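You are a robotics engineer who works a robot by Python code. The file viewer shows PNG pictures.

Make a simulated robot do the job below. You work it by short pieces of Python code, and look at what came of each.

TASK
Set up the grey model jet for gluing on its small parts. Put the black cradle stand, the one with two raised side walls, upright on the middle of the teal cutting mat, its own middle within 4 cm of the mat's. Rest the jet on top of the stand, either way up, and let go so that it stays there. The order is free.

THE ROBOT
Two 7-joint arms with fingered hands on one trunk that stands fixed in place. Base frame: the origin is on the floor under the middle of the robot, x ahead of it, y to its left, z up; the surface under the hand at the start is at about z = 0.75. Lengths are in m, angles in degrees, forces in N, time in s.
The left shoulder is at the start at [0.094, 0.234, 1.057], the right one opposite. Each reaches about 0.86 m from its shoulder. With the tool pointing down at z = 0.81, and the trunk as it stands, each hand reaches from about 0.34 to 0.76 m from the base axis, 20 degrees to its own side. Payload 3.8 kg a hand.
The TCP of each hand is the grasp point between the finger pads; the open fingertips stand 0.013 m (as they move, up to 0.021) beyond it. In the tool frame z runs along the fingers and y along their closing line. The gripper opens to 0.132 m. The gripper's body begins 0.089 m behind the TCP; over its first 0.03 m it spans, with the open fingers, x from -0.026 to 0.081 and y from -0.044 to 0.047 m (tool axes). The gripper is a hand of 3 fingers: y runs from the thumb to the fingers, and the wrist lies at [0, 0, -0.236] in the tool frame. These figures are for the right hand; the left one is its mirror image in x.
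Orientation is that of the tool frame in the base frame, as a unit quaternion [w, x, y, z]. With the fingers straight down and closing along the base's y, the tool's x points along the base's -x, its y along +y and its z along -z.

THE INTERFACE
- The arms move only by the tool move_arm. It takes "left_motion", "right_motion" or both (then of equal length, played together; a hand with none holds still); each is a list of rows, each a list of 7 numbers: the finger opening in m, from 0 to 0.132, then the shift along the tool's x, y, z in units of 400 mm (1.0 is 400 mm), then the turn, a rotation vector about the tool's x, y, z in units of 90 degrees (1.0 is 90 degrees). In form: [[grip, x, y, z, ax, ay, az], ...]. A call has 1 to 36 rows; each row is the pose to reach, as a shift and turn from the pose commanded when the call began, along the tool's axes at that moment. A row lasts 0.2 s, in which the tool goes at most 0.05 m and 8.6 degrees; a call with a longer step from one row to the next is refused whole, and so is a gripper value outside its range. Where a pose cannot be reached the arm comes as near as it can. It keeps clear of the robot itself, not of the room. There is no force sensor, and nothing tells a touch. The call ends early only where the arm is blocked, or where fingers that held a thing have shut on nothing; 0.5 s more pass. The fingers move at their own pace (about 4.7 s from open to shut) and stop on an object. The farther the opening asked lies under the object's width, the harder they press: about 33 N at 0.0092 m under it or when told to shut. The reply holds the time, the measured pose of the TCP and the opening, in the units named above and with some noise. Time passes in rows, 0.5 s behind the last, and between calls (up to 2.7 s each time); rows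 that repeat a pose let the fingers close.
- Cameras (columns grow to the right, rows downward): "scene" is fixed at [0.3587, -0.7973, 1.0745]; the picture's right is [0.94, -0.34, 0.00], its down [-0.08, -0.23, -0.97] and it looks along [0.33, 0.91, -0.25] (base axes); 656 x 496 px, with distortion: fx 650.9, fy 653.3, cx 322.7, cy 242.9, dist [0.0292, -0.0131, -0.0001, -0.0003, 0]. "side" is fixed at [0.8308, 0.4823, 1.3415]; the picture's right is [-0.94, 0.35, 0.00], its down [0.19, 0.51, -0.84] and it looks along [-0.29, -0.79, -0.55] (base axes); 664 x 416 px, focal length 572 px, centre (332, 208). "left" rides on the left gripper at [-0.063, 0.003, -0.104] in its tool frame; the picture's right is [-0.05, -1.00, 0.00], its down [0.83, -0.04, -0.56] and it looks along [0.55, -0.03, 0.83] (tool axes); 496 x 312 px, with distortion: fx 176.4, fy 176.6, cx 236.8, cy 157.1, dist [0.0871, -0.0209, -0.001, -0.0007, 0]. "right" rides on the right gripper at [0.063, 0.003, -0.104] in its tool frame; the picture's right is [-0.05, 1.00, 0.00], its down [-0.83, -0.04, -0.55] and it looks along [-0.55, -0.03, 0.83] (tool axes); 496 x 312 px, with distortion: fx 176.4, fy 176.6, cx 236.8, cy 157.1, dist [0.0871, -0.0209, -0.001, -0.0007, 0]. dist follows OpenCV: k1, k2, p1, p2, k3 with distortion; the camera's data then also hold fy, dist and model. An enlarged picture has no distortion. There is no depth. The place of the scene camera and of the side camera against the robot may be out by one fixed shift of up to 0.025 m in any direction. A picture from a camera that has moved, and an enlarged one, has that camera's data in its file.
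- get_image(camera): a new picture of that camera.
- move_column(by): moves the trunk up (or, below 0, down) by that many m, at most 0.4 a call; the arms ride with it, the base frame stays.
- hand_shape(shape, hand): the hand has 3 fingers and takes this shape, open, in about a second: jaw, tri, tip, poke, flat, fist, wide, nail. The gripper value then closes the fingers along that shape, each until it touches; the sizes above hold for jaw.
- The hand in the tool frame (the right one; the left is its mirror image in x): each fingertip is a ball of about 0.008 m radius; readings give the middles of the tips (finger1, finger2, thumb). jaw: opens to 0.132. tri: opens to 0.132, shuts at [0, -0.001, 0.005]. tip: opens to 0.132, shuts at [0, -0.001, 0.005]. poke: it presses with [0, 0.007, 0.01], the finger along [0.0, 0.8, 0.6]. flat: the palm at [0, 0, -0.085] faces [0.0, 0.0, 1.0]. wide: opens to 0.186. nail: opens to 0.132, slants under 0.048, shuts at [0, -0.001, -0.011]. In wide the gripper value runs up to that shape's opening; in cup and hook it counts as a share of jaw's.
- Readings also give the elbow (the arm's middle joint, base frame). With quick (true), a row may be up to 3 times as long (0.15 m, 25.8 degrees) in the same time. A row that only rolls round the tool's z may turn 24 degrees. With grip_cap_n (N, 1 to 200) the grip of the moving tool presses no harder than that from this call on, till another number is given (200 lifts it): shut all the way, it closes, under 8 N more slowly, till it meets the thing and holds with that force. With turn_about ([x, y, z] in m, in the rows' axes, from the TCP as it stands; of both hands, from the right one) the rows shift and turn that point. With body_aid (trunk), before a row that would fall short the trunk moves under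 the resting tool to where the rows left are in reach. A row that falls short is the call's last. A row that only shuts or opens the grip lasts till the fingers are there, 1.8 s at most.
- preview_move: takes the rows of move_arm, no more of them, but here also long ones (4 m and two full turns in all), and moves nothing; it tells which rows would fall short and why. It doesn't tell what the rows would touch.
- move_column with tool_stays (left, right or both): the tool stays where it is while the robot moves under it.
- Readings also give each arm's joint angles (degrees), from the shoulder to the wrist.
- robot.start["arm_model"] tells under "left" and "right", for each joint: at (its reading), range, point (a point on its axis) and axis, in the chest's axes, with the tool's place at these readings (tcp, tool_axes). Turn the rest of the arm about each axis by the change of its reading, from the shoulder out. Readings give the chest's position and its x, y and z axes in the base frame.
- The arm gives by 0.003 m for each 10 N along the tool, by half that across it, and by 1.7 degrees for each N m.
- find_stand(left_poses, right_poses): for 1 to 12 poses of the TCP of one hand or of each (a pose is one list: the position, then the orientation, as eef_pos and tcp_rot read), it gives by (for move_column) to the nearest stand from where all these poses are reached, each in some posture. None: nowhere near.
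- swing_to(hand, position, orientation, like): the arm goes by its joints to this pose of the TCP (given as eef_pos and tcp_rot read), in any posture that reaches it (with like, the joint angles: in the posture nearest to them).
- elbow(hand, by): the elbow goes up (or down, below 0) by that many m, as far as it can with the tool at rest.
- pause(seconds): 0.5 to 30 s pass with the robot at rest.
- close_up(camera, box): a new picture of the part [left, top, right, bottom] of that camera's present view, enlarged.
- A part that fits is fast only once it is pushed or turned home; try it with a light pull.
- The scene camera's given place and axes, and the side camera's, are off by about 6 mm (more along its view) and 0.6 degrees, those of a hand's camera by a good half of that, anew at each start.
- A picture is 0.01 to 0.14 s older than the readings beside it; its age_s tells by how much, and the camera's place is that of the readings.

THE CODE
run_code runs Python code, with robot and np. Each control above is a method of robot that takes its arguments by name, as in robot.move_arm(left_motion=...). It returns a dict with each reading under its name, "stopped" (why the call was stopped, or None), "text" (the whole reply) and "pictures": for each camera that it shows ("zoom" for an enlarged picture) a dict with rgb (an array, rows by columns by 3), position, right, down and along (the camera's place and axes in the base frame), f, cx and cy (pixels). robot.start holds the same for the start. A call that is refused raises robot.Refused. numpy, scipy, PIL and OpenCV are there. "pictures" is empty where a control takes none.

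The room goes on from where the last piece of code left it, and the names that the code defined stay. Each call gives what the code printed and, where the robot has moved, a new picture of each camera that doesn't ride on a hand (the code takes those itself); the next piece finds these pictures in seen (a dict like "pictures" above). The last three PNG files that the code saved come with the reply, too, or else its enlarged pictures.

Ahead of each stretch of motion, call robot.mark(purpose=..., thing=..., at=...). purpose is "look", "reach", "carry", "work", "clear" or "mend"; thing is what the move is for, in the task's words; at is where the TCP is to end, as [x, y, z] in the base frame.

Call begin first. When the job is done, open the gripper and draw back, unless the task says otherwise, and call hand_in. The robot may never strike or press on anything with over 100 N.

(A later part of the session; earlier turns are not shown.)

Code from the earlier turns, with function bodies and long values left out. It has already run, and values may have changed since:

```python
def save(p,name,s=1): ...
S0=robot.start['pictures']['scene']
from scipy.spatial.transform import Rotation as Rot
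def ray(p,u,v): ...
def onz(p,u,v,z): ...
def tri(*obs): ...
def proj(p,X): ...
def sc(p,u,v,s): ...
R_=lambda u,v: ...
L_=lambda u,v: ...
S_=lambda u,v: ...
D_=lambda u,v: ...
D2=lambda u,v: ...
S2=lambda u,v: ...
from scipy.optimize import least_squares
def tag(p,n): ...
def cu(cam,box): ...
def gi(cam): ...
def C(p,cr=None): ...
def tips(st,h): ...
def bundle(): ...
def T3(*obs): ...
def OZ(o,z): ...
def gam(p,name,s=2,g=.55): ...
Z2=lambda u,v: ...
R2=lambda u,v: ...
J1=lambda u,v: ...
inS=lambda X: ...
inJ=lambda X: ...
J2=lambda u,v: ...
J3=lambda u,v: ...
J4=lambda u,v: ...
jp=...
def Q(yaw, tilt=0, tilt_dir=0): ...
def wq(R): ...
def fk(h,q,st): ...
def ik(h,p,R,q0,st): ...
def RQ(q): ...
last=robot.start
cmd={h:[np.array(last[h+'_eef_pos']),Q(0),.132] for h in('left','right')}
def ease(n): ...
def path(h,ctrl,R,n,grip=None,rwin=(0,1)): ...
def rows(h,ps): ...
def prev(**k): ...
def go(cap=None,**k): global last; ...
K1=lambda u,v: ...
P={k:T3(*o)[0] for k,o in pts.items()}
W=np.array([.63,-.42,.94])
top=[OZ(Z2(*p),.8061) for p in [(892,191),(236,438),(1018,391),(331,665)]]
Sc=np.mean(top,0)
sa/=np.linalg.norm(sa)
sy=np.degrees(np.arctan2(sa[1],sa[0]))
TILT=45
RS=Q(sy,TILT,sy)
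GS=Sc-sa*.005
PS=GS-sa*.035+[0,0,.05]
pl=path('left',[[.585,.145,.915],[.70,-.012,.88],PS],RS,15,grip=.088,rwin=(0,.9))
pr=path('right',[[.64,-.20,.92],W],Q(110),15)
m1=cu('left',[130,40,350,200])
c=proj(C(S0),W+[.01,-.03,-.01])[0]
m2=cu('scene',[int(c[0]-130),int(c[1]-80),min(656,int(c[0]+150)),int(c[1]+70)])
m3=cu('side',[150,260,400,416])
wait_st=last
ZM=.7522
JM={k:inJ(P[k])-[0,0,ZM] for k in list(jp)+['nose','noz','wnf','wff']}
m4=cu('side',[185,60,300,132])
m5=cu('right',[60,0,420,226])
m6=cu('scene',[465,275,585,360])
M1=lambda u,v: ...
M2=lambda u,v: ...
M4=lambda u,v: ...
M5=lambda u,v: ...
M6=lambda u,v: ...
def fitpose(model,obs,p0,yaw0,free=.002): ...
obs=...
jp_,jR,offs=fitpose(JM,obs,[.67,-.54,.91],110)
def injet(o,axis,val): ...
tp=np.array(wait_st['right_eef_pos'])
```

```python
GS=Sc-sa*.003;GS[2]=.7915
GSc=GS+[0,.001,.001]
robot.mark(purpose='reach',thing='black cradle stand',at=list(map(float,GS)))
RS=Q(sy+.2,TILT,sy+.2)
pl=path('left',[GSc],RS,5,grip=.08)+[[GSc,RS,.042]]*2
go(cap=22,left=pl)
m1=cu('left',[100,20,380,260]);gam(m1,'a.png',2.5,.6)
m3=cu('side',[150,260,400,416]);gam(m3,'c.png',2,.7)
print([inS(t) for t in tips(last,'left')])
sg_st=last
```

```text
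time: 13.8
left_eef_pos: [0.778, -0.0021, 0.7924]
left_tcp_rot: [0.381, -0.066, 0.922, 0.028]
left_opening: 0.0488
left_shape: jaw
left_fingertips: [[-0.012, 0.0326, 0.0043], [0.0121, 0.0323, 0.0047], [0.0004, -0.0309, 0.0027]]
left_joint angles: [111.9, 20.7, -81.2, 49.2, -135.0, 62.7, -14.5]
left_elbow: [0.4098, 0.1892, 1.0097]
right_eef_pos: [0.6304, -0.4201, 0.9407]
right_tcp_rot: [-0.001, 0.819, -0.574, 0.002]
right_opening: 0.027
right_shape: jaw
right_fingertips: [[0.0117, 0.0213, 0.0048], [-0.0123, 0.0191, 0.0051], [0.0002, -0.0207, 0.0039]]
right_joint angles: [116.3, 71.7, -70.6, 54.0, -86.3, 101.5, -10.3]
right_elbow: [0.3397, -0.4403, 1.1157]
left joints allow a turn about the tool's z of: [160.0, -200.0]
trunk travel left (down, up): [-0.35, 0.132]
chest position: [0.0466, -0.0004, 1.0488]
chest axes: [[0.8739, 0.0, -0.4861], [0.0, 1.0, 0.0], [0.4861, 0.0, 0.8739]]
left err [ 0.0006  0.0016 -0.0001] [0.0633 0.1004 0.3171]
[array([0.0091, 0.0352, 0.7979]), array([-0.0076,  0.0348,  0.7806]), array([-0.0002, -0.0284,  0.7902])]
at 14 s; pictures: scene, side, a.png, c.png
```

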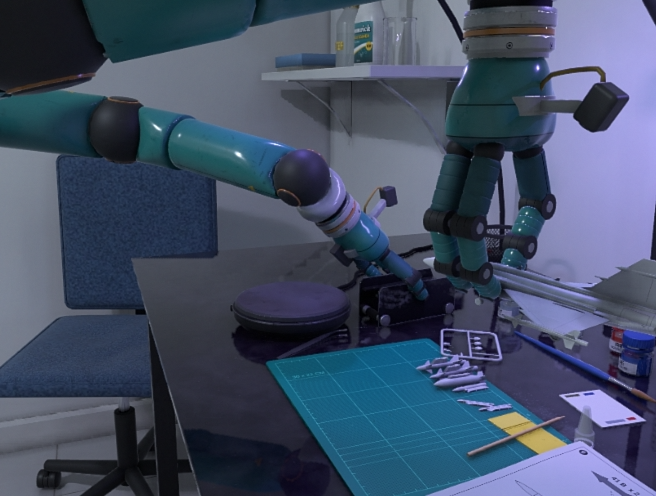

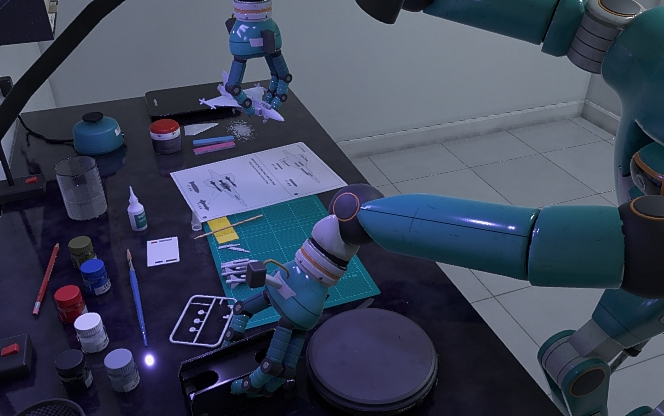

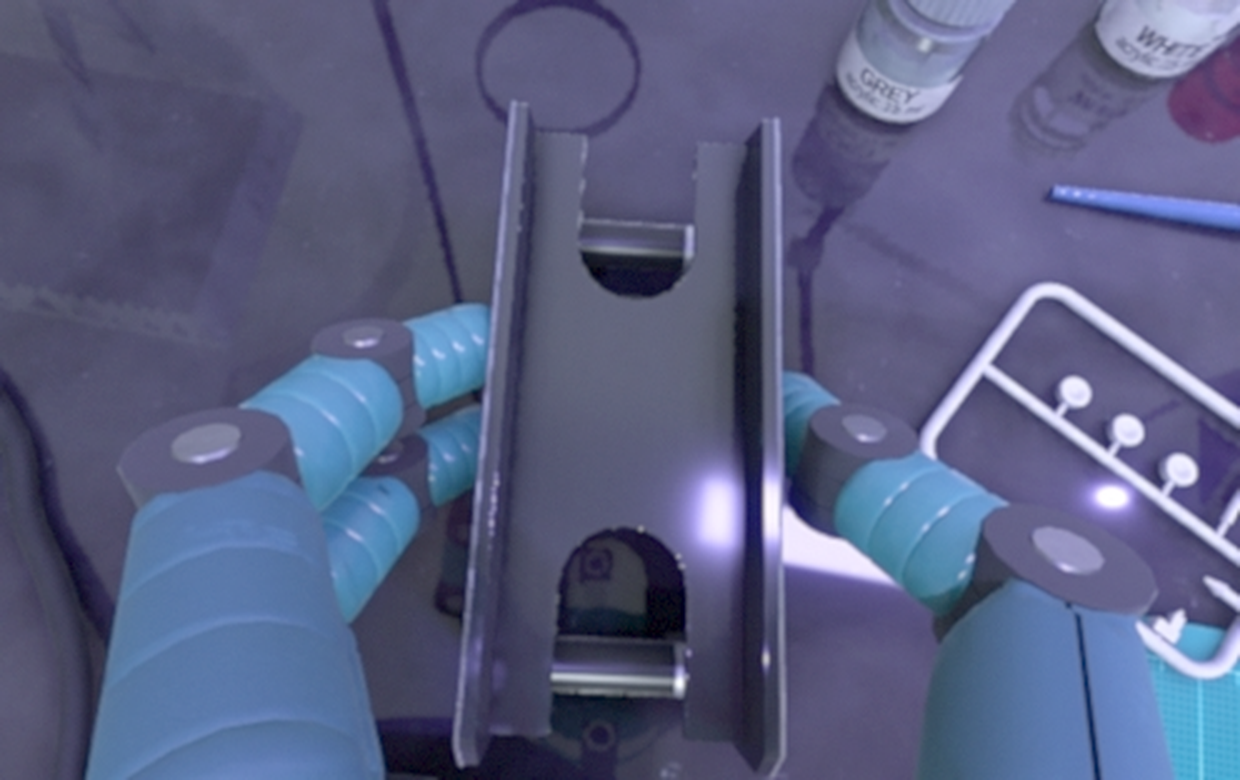

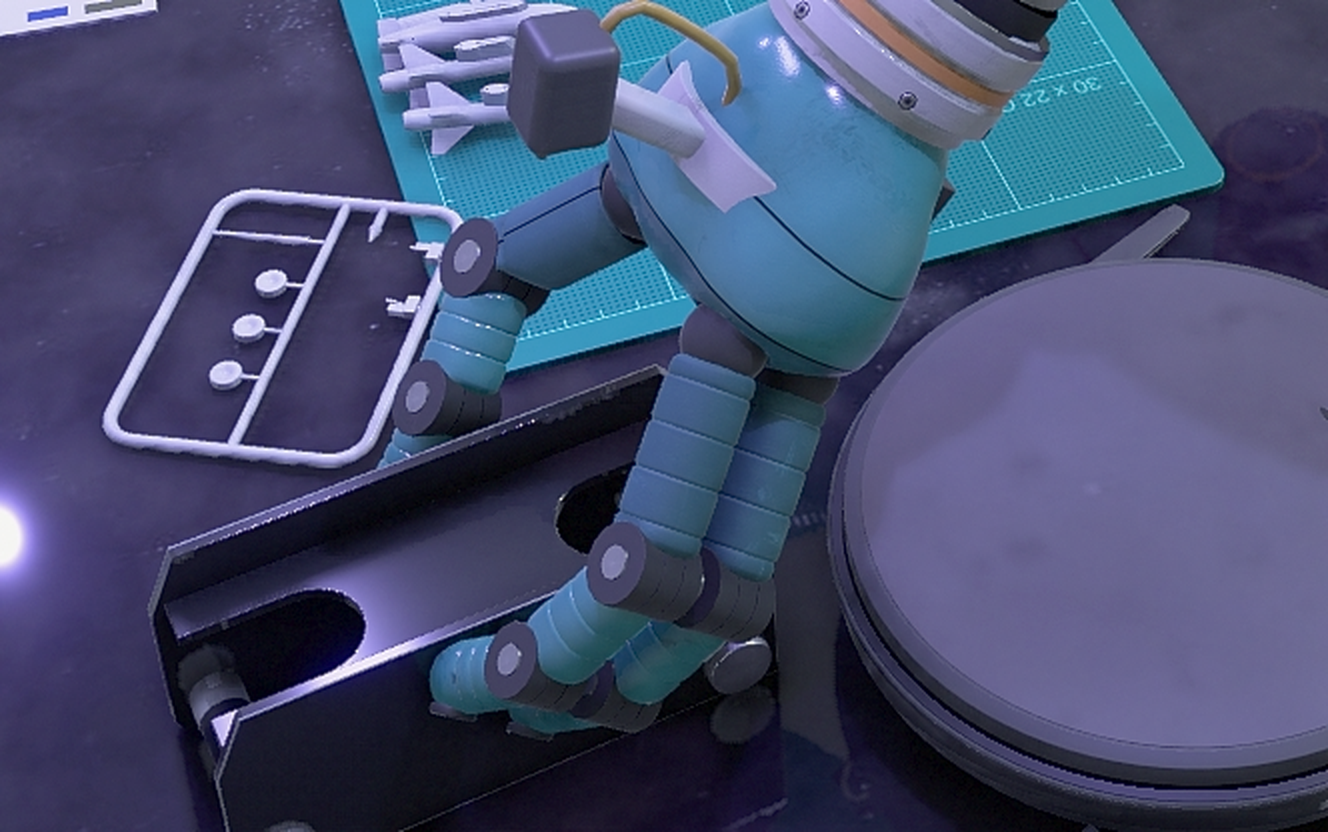

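```python
PY=-72
RP=Q(PY,TILT,PY)
pa=np.array([np.cos(np.radians(PY)),np.sin(np.radians(PY)),0])
TP=np.array([.642,-.248,GSc[2]+.002])-pa*.002
pl=path('left',[GSc+[-.003,-.005,.075],[.68,-.17,.865],[TP[0],TP[1]+.005,.85],TP+[0,0,.018]],RP,18,rwin=(.12,.9))
q=last['left_joint angles']
for p,R,g in pl:
    q,e=ik('left',p,R,np.array(q),last);print(p,q.round(),round(e,1))
prev(left=pl+[[TP,RP,.042]])
```

```text
[ 0.7771 -0.0044  0.7995] [ 112.   21.  -81.   50. -135.   63.  -15.] 0.0
[ 0.7759 -0.0063  0.8106] [ 113.   22.  -81.   51. -134.   64.  -15.] 0.0
[ 0.7733 -0.0107  0.8246] [ 115.   22.  -80.   52. -133.   66.  -15.] 0.0
[ 0.7682 -0.0193  0.8397] [ 115.   24.  -80.   56. -132.   66.  -17.] 0.0
[ 0.7601 -0.0332  0.8527] [ 116.   26.  -79.   61. -131.   65.  -21.] 0.0
[ 0.7494 -0.0515  0.8614] [ 116.   28.  -78.   64. -129.   62.  -25.] 0.0
[ 0.7372 -0.0723  0.8656] [ 116.   29.  -78.   67. -127.   59.  -30.] 0.0
[ 0.7243 -0.0943  0.8662] [ 116.   29.  -77.   69. -125.   56.  -37.] 0.0
[ 0.7112 -0.1169  0.8656] [ 116.   29.  -76.   69. -121.   52.  -44.] 0.0
[ 0.6981 -0.1394  0.8647] [ 115.   28.  -76.   69. -116.   49.  -54.] 0.0
[ 0.6854 -0.1616  0.8632] [ 115.   27.  -74.   67. -110.   47.  -64.] 0.0
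[ 0.6733 -0.1828  0.8611] [ 114.   24.  -72.   64. -104.   46.  -76.] 0.0
[ 0.6623 -0.2026  0.8581] [113.  22. -70.  59. -98.  46. -89.] 0.0
[ 0.6528 -0.2203  0.8525] [ 112.   18.  -67.   54.  -93.   47. -101.] 0.0
[ 0.6461 -0.2336  0.8423] [ 112.   15.  -65.   48.  -89.   49. -111.] 0.0
[ 0.6427 -0.2414  0.8301] [ 111.   13.  -65.   47.  -89.   48. -112.] 0.0
[ 0.6416 -0.2449  0.8194] [ 110.   12.  -65.   46.  -89.   47. -112.] 0.0
[ 0.6414 -0.2461  0.8125] [ 110.   11.  -65.   45.  -89.   46. -113.] 0.0
every row is in reach
left fingertips at the last pose, as now bent (base frame): [[0.677, -0.247, 0.799], [0.672, -0.231, 0.782], [0.613, -0.257, 0.792]]
at 14 s; pictures: scene, side
```

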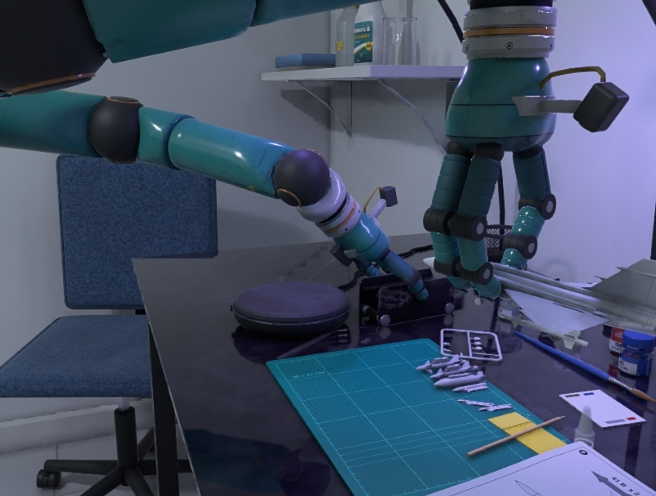

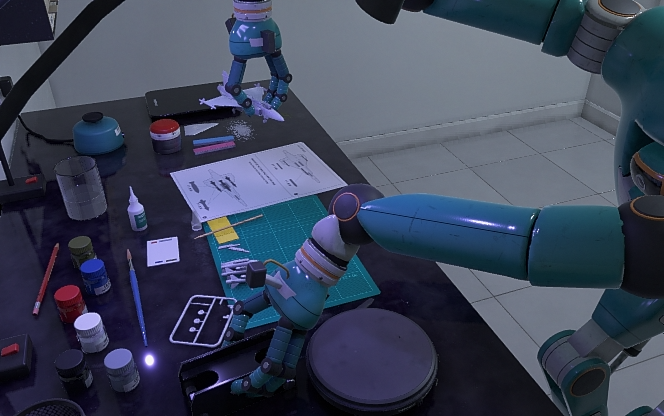

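```python
robot.mark(purpose='carry',thing='black cradle stand',at=list(map(float,TP)))
go(left=pl)
m1b=cu('left',[100,20,380,260]);gam(m1b,'a.png',2.5,.6)
n2=cu('scene',[300,290,490,440]);gam(n2,'b.png',2,.6)
n3=cu('side',[200,150,380,280]);gam(n3,'c.png',2,.6)
```

```text
time: 17.9
left_eef_pos: [0.6417, -0.2461, 0.8109]
left_tcp_rot: [0.312, 0.543, 0.747, -0.225]
left_opening: 0.0485
left_shape: jaw
left_fingertips: [[-0.012, 0.0326, 0.0043], [0.0121, 0.0323, 0.0047], [0.0004, -0.0309, 0.0027]]
left_joint angles: [110.3, 11.5, -67.3, 44.7, -87.7, 45.2, -113.1]
left_elbow: [0.3998, 0.1423, 0.995]
right_eef_pos: [0.6304, -0.4201, 0.9407]
right_tcp_rot: [-0.001, 0.819, -0.574, 0.002]
right_opening: 0.027
right_shape: jaw
right_fingertips: [[0.0117, 0.0213, 0.0048], [-0.0122, 0.0206, 0.0037], [0.0002, -0.0207, 0.0039]]
right_joint angles: [116.3, 71.7, -70.6, 54.0, -86.3, 101.5, -10.3]
right_elbow: [0.3397, -0.4403, 1.1157]
left joints allow a turn about the tool's z of: [50.0, -290.0]
trunk travel left (down, up): [-0.35, 0.132]
chest position: [0.0466, -0.0004, 1.0488]
chest axes: [[0.8739, 0.0, -0.4861], [0.0, 1.0, 0.0], [0.4861, 0.0, 0.8739]]
left err [ 0.0003 -0.     -0.0016] [-0.1677 -0.216   0.0363]
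at 18 s; pictures: scene, side, a.png, b.png, c.png
```

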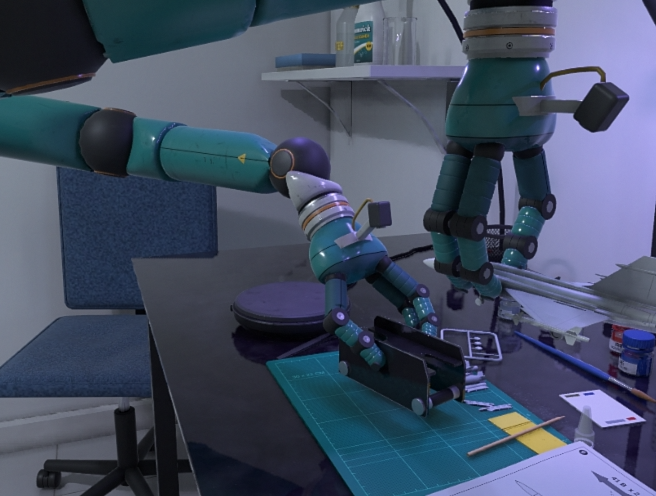

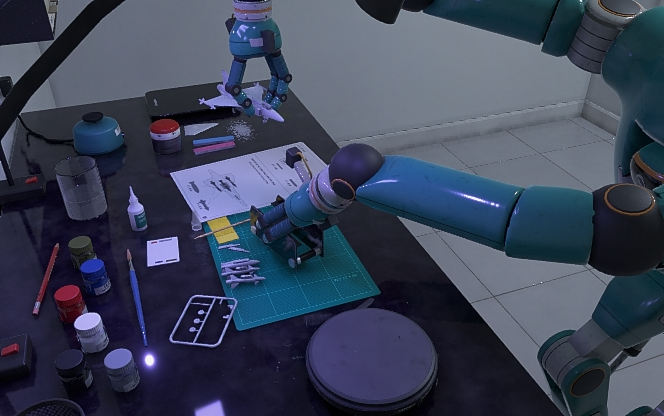

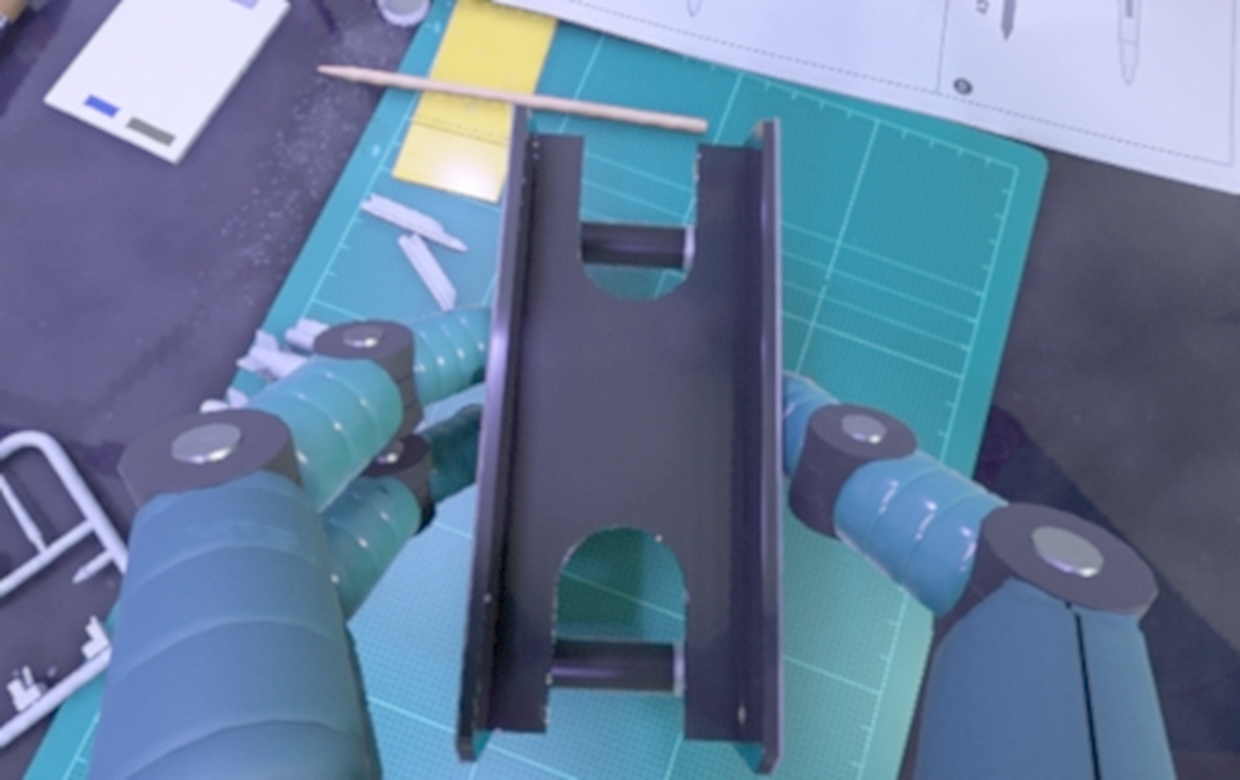

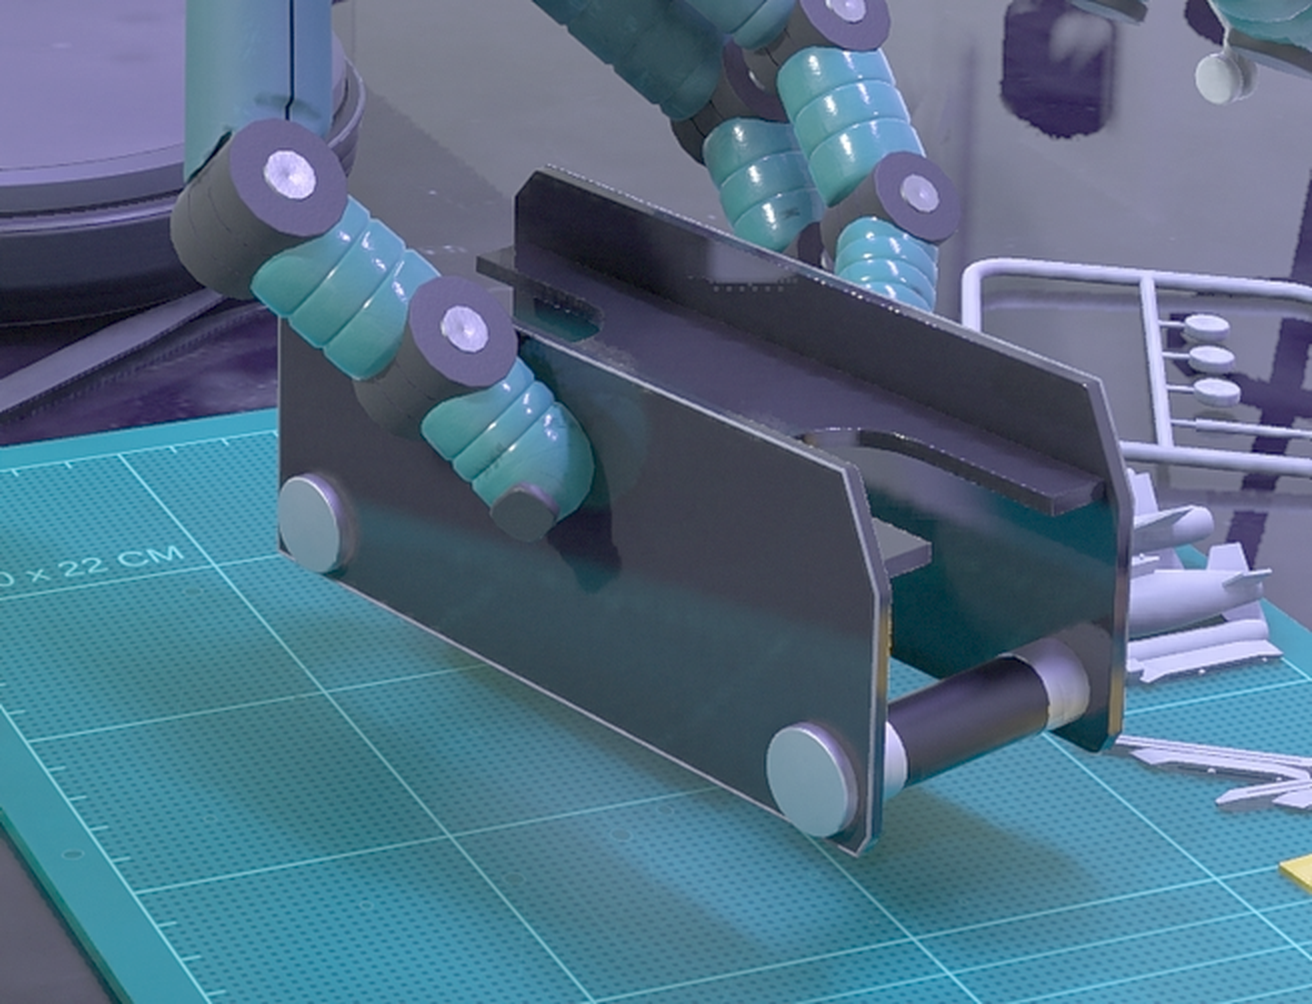

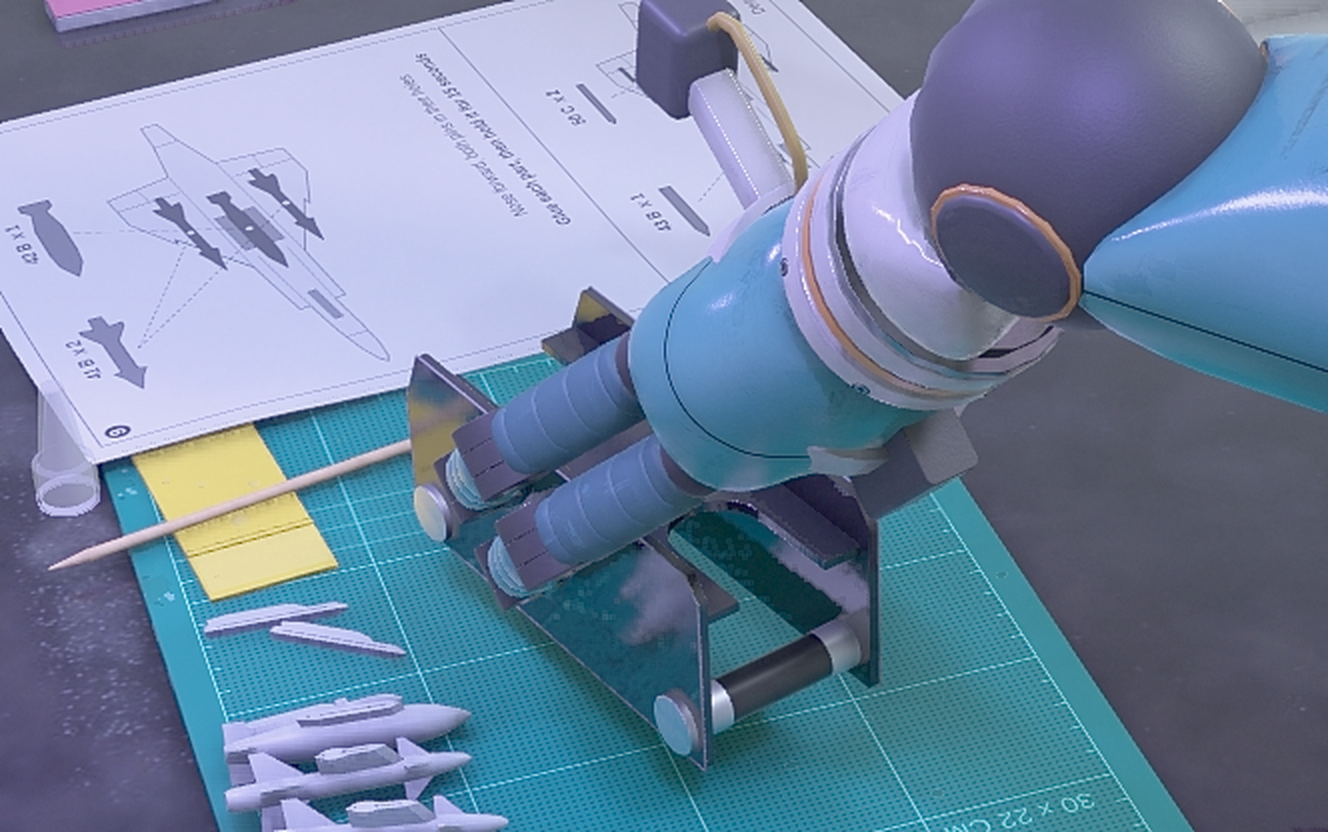

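```python
m4=cu('side',[185,60,300,132]);gam(m4,'a.png',2,1)
m5=cu('right',[60,0,420,226]);gam(m5,'b.png',2.5,1)
m2=cu('scene',[397,217,656,367]);gam(m2,'c.png',2,.7)
```

```text
at 18 s; pictures: a.png, b.png, c.png
```

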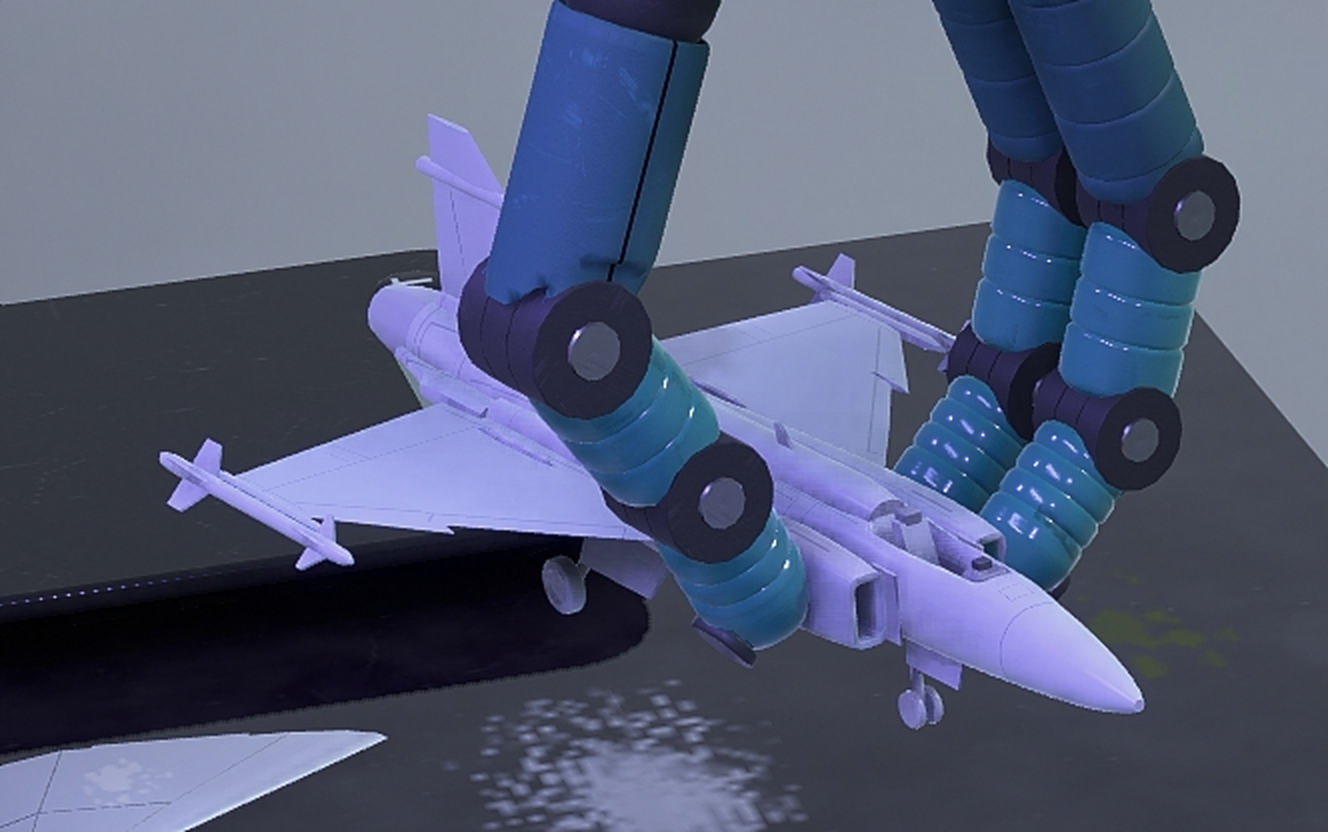

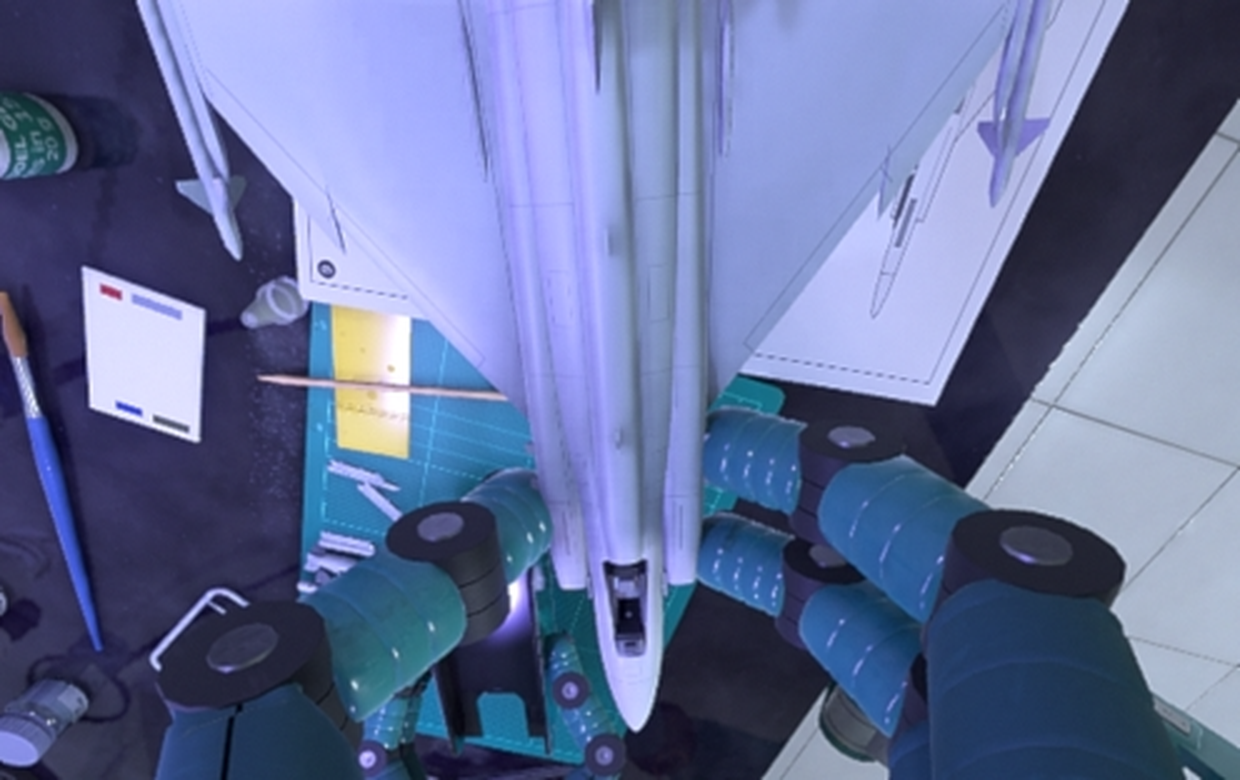

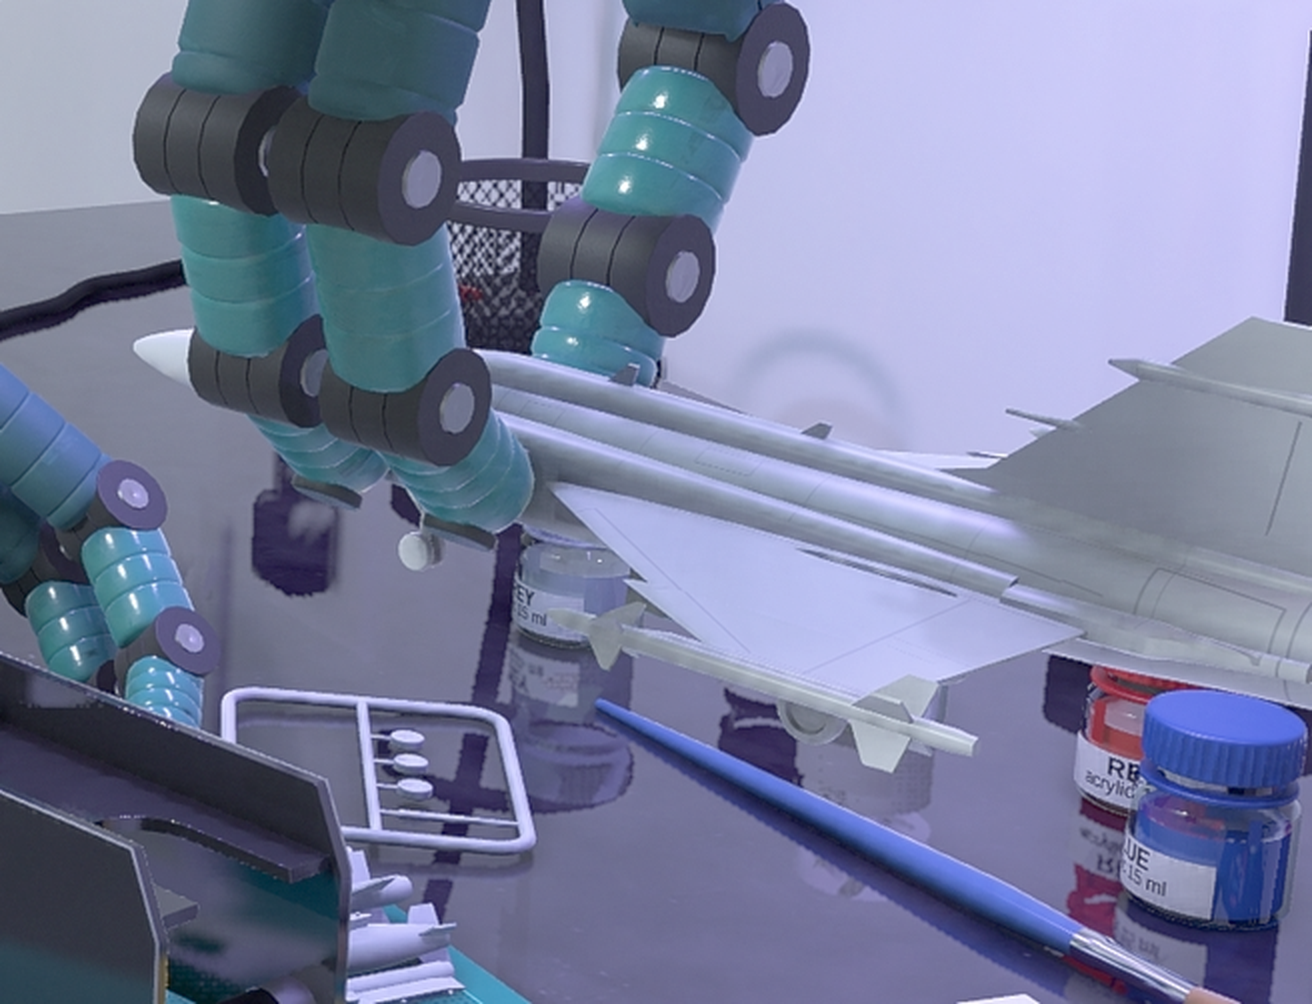

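```python
TD=TP.copy();TD[2]=.795
pl=path('left',[TD],RP,4)+[[TD,RP,.08]]
go(left=pl)
m1b=cu('left',[100,20,380,270]);gam(m1b,'a.png',2.5,.6)
n2=cu('scene',[320,320,490,450]);gam(n2,'b.png',2,.6)
n3=cu('side',[220,190,360,290]);gam(n3,'c.png',2,.6)
```

```text
time: 19.9
left_eef_pos: [0.6406, -0.245, 0.7951]
left_tcp_rot: [0.312, 0.543, 0.747, -0.225]
left_opening: 0.0775
left_shape: jaw
left_fingertips: [[-0.0121, 0.0478, 0.0055], [0.0123, 0.048, 0.0053], [0.0001, -0.0495, 0.0037]]
left_joint angles: [108.9, 10.6, -67.5, 43.5, -87.8, 44.1, -114.6]
left_elbow: [0.3964, 0.1368, 0.9875]
right_eef_pos: [0.6303, -0.4201, 0.9407]
right_tcp_rot: [-0.001, 0.819, -0.574, 0.002]
right_opening: 0.027
right_shape: jaw
right_fingertips: [[0.0117, 0.0213, 0.0048], [-0.0122, 0.0206, 0.0037], [0.0002, -0.0207, 0.0039]]
right_joint angles: [116.3, 71.7, -70.6, 54.0, -86.3, 101.5, -10.3]
right_elbow: [0.3397, -0.4403, 1.1157]
left joints allow a turn about the tool's z of: [50.0, -290.0]
trunk travel left (down, up): [-0.35, 0.132]
chest position: [0.0465, -0.0004, 1.0488]
chest axes: [[0.8739, 0.0, -0.486], [0.0, 1.0, 0.0], [0.486, 0.0, 0.8739]]
left err [-0.0008  0.0011  0.0001] [-0.1677 -0.216   0.0363]
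at 20 s; pictures: scene, side, a.png, b.png, c.png
```

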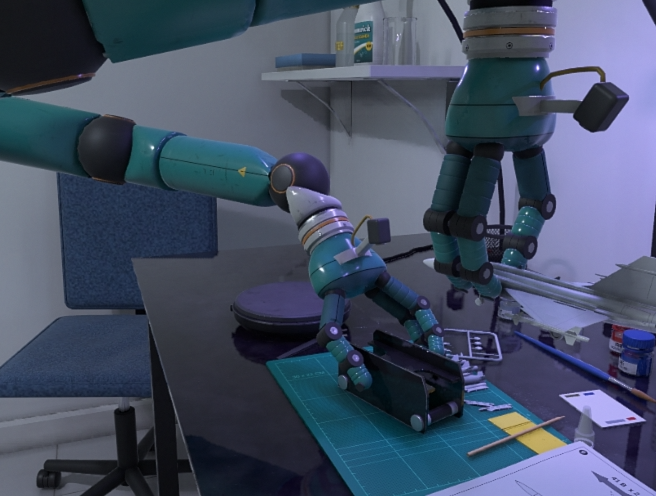

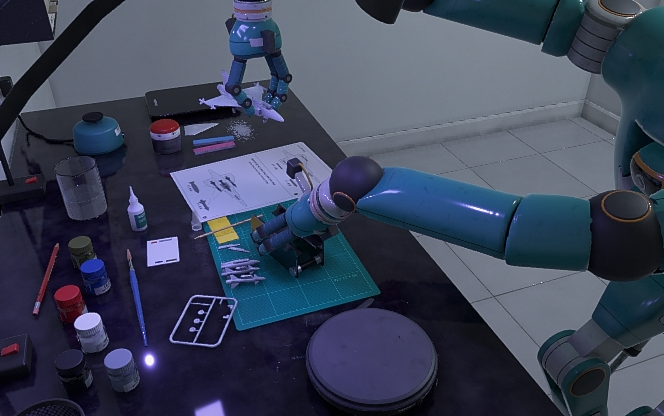

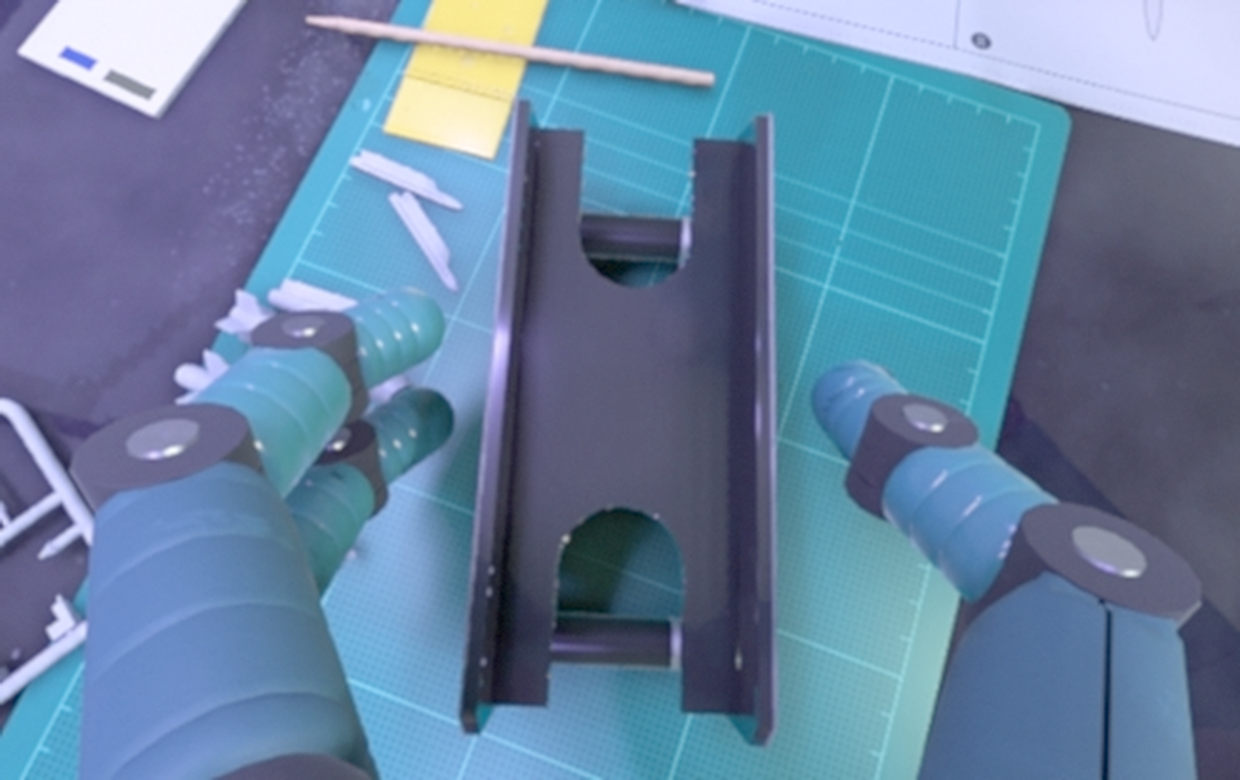

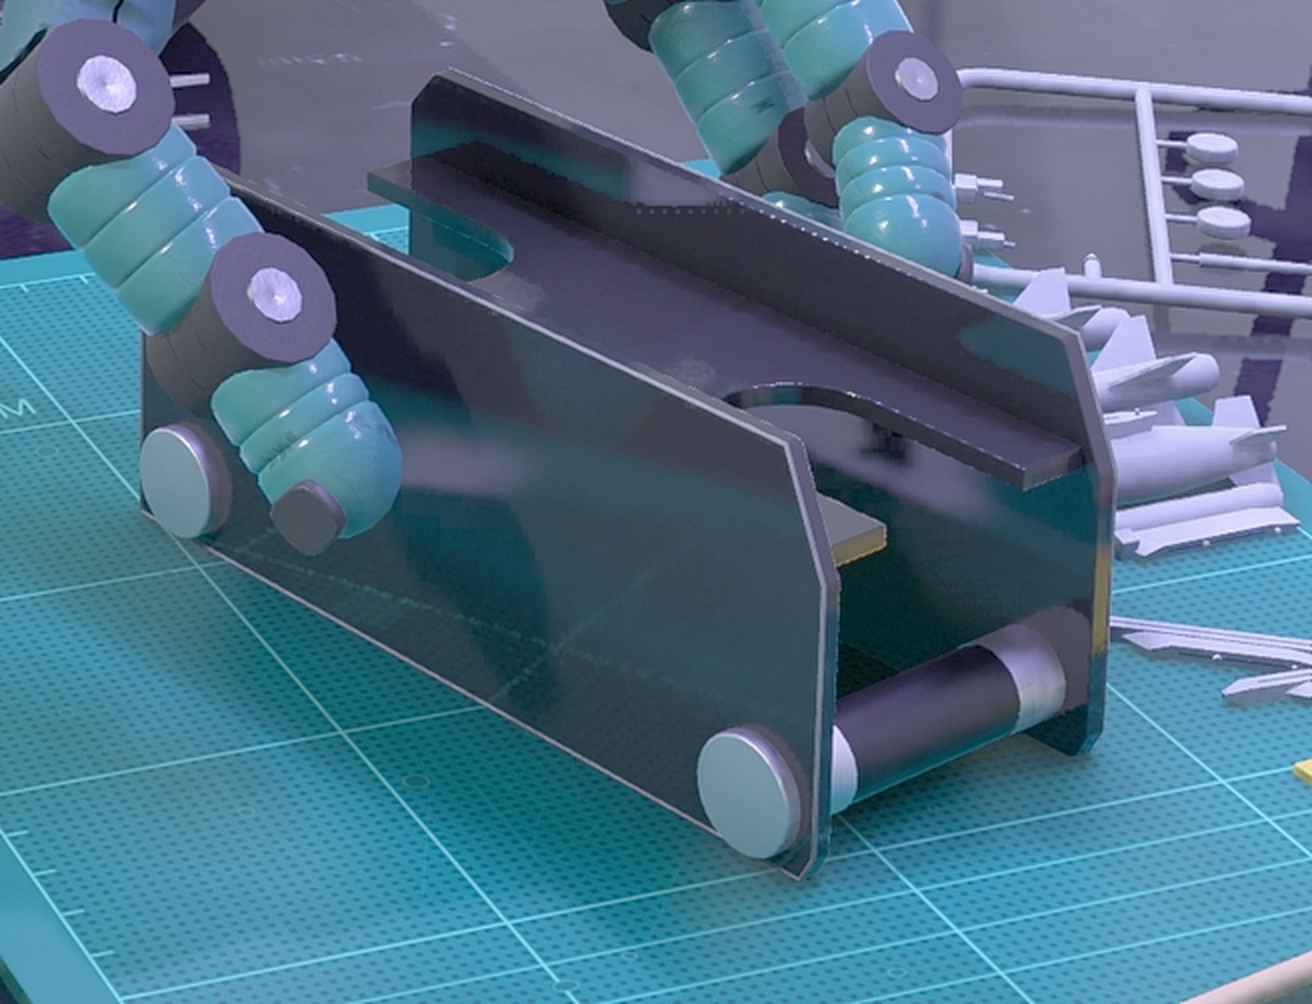

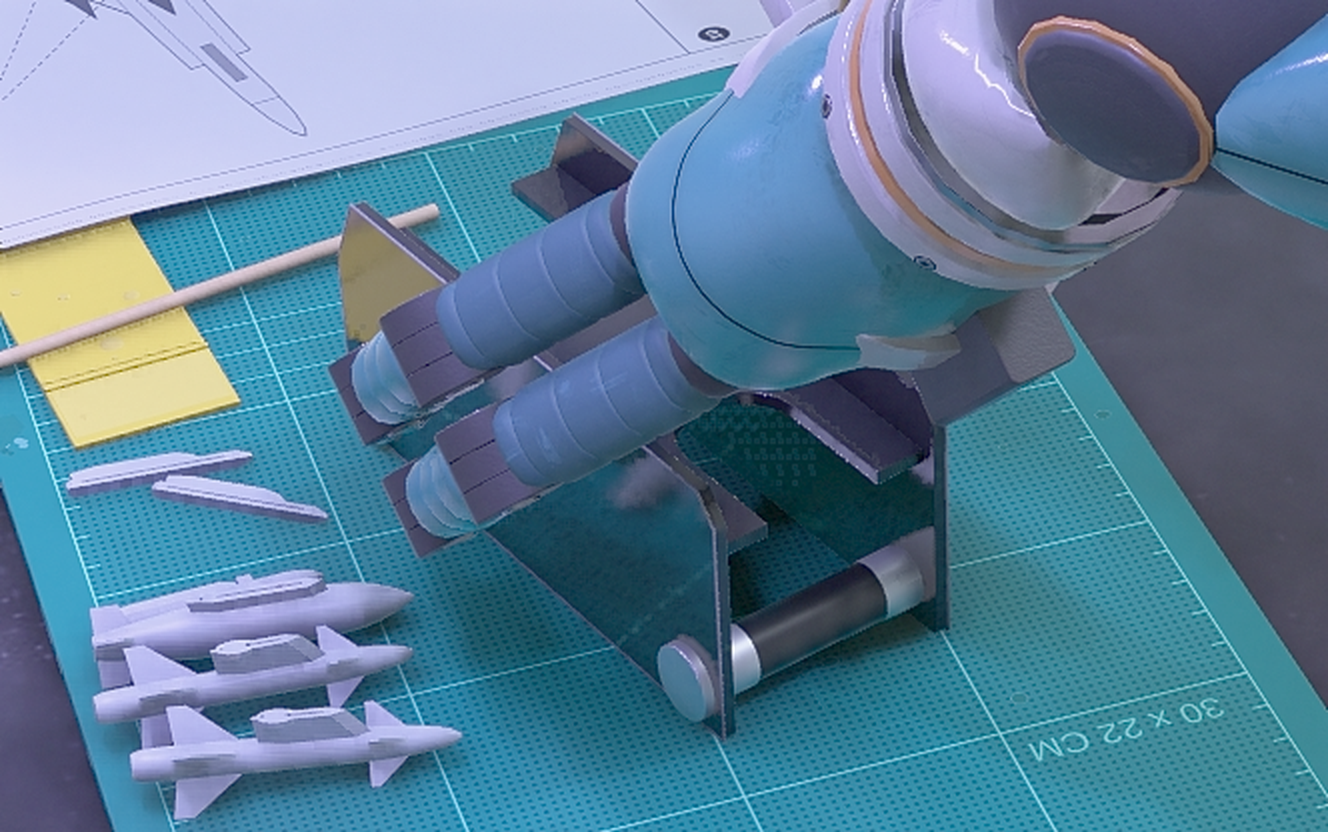

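```python
N1=lambda u,v:sc(m1b,u,v,2.5);N2=lambda u,v:sc(n2,u,v,2);N3=lambda u,v:sc(n3,u,v,2)
so={'dRR':[N1(583,131),N2(1024,471)],'dRL':[N1(694,140),N2(886,525),N3(512,183)],'dFR':[N1(546,704),N2(368,173),N3(766,523)],'dFL':[N1(683,711),N3(877,472)],
'wRR':[N1(514,99),N2(1079,333),N3(351,205)],'wRL':[N1(772,114),N2(785,443),N3(576,114)]}
SP={}
for k,o in so.items():
    SP[k],e=T3(*o);print(k,SP[k],e, T3(*o[1:])[0] if len(o)==3 else '')
SM={'dRR':[-.0625,-.0126,0],'dRL':[-.0625,.0126,0],'dFR':[.0625,-.0126,0],'dFL':[.0625,.0126,0],'wRR':[-.0595,-.0268,.0138],'wRL':[-.0595,.0268,.0138]}
sp,sR,_=fitpose(SM,[(k,x) for k,o in so.items() for x in o],[.64,-.248,.794],108)
MC=(P['B']+P['C'])/2;print('mat middle',MC,'off',np.linalg.norm((sp-MC)[:2]))
SY=sR.as_euler('ZYX',degrees=True)[0];sR=Rot.from_euler('z',SY,degrees=True)
TJ=sp+sR.apply([-.0545-.0712+.1345,-.001,.0287]);print(TJ)
LE=np.array([.55,-.02,.91])
pl=path('left',[TD-pa*.04+[0,0,.075],LE],Q(-62,TILT,-62),11,grip=.09,rwin=(.3,1));pl+=[pl[-1]]*4
pr=[list(cmd['right'])]*3+path('right',[[TJ[0]+.005,TJ[1]-.03,.925],TJ+[0,0,.024]],Q(SY-.5),12)
for (p,R,g),(p2,R2_,_) in zip(pl,pr):
    c=p+R.apply([-.075,0,-.11]);n=p2+R2_.apply([-.068,0,0])
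    print(p,p2,round(np.linalg.norm(c-n),3),round(np.linalg.norm(p-n),3))
prev(left=pl,right=pr)
```

```text
dRR [ 0.677  -0.302   0.7963] [0.0017, 0.0017] 
dRL [ 0.6522 -0.3093  0.7958] [0.0018, 0.0006, 0.0013] [ 0.6517 -0.3087  0.7954]
dFR [ 0.6388 -0.1835  0.7953] [0.0023, 0.0012, 0.0011] [ 0.6378 -0.183   0.7955]
dFL [ 0.6143 -0.1918  0.7942] [0.0011, 0.0011] 
wRR [ 0.6886 -0.2933  0.8095] [0.0022, 0.001, 0.0013] [ 0.6879 -0.2929  0.8087]
wRL [ 0.6377 -0.3101  0.8092] [0.0022, 0.0008, 0.0015] [ 0.6372 -0.3089  0.8086]
pose [  0.6451  -0.2466   0.795  107.5593  -0.2443   0.0753] cam offs {'left': array([-0.0016, -0.0018]), 'scene': array([-0.001 , -0.0009]), 'side': array([0.0009, 0.0005])} rms mm 0.43298758253152947
mat middle [ 0.6518 -0.2507  0.7518] off 0.0077984920231893295
[ 0.6434 -0.2379  0.8237]
[ 0.6395 -0.2406  0.8045] [ 0.63 -0.42  0.94] 0.141 0.181
[ 0.6353 -0.2288  0.8195] [ 0.63 -0.42  0.94] 0.153 0.178
[ 0.6282 -0.2103  0.8364] [ 0.63 -0.42  0.94] 0.172 0.18
[ 0.6186 -0.1861  0.8528] [ 0.6309 -0.4124  0.9392] 0.191 0.184
[ 0.6073 -0.158   0.8673] [ 0.6325 -0.3994  0.9376] 0.21 0.191
[ 0.5951 -0.1282  0.8796] [ 0.6345 -0.3819  0.9349] 0.227 0.198
[ 0.5828 -0.0986  0.8897] [ 0.6367 -0.3613  0.9309] 0.242 0.205
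[ 0.5714 -0.0711  0.8977] [ 0.639  -0.3388  0.9251] 0.255 0.21
[ 0.5616 -0.0477  0.9037] [ 0.6412 -0.3158  0.9172] 0.264 0.212
[ 0.5542 -0.0301  0.9078] [ 0.6429 -0.2937  0.9069] 0.269 0.21
[ 0.55 -0.02  0.91] [ 0.644  -0.2741  0.8943] 0.271 0.204
[ 0.55 -0.02  0.91] [ 0.6445 -0.2584  0.8802] 0.267 0.191
[ 0.55 -0.02  0.91] [ 0.6443 -0.2475  0.8663] 0.268 0.184
[ 0.55 -0.02  0.91] [ 0.6438 -0.241   0.8547] 0.271 0.181
[ 0.55 -0.02  0.91] [ 0.6434 -0.2379  0.8477] 0.274 0.181
every row is in reach
left fingertips at the last pose, as now bent (base frame): [[0.599, -0.008, 0.915], [0.591, 0.007, 0.898], [0.509, -0.045, 0.907]]
right fingertips at the last pose, as now bent (base frame): [[0.627, -0.256, 0.843], [0.621, -0.233, 0.844], [0.664, -0.232, 0.844]]
at 20 s; pictures: scene, side
```

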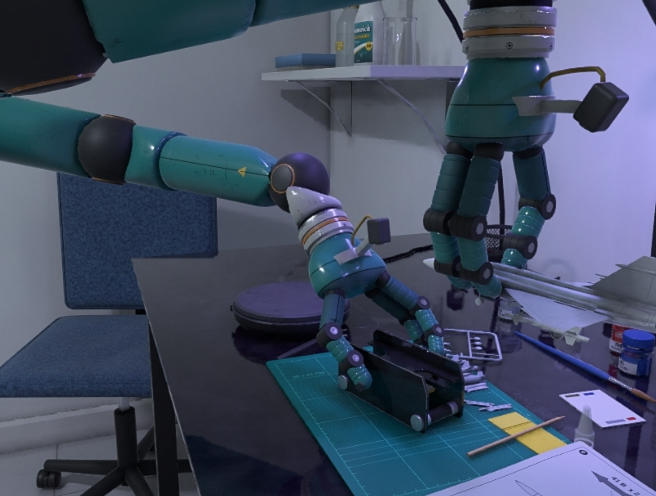

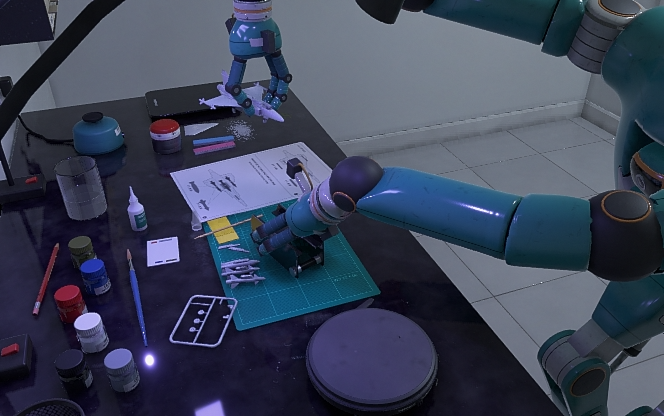

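```python
robot.mark(purpose='carry',thing='grey model jet',at=list(map(float,TJ)))
go(left=pl,right=pr)
o1=cu('right',[60,0,420,226]);gam(o1,'a.png',2.5,.8)
o2=cu('scene',[330,295,530,440]);gam(o2,'b.png',2,.7)
o3=cu('side',[215,170,340,280]);gam(o3,'c.png',2.3,.7)
hov=last
```

```text
time: 23.4
left_eef_pos: [0.5507, -0.0197, 0.9107]
left_tcp_rot: [0.327, 0.478, 0.791, -0.196]
left_opening: 0.0873
left_shape: jaw
left_fingertips: [[-0.0124, 0.0528, 0.005], [0.0119, 0.0527, 0.0048], [0.0002, -0.054, 0.0036]]
left_joint angles: [107.2, 61.6, -66.9, 112.2, -99.3, 49.1, -73.2]
left_elbow: [0.3647, 0.4048, 1.0615]
right_eef_pos: [0.6433, -0.2382, 0.8492]
right_tcp_rot: [0.0, 0.804, -0.595, 0.001]
right_opening: 0.0269
right_shape: jaw
right_fingertips: [[0.0117, 0.0213, 0.0048], [-0.0122, 0.0206, 0.0037], [0.0002, -0.0207, 0.0039]]
right_joint angles: [112.9, 57.8, -74.7, 66.8, -85.9, 91.0, 17.4]
right_elbow: [0.3815, -0.3806, 1.0772]
left joints allow a turn about the tool's z of: [100.0, -250.0]
right joints allow a turn about the tool's z of: [150.0, -190.0]
trunk travel left (down, up): [-0.35, 0.132]
chest position: [0.0465, -0.0005, 1.0489]
chest axes: [[0.874, 0.0001, -0.4859], [0.0, 1.0, 0.0001], [0.4859, -0.0001, 0.874]]
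left err [0.0007 0.0003 0.0007] [ 0.2161 -0.0504 -0.2287]
right err [-0.0001 -0.0003  0.0015] [-0.0681 -0.0921 -0.0659]
at 23 s; pictures: scene, side, a.png, b.png, c.png
```

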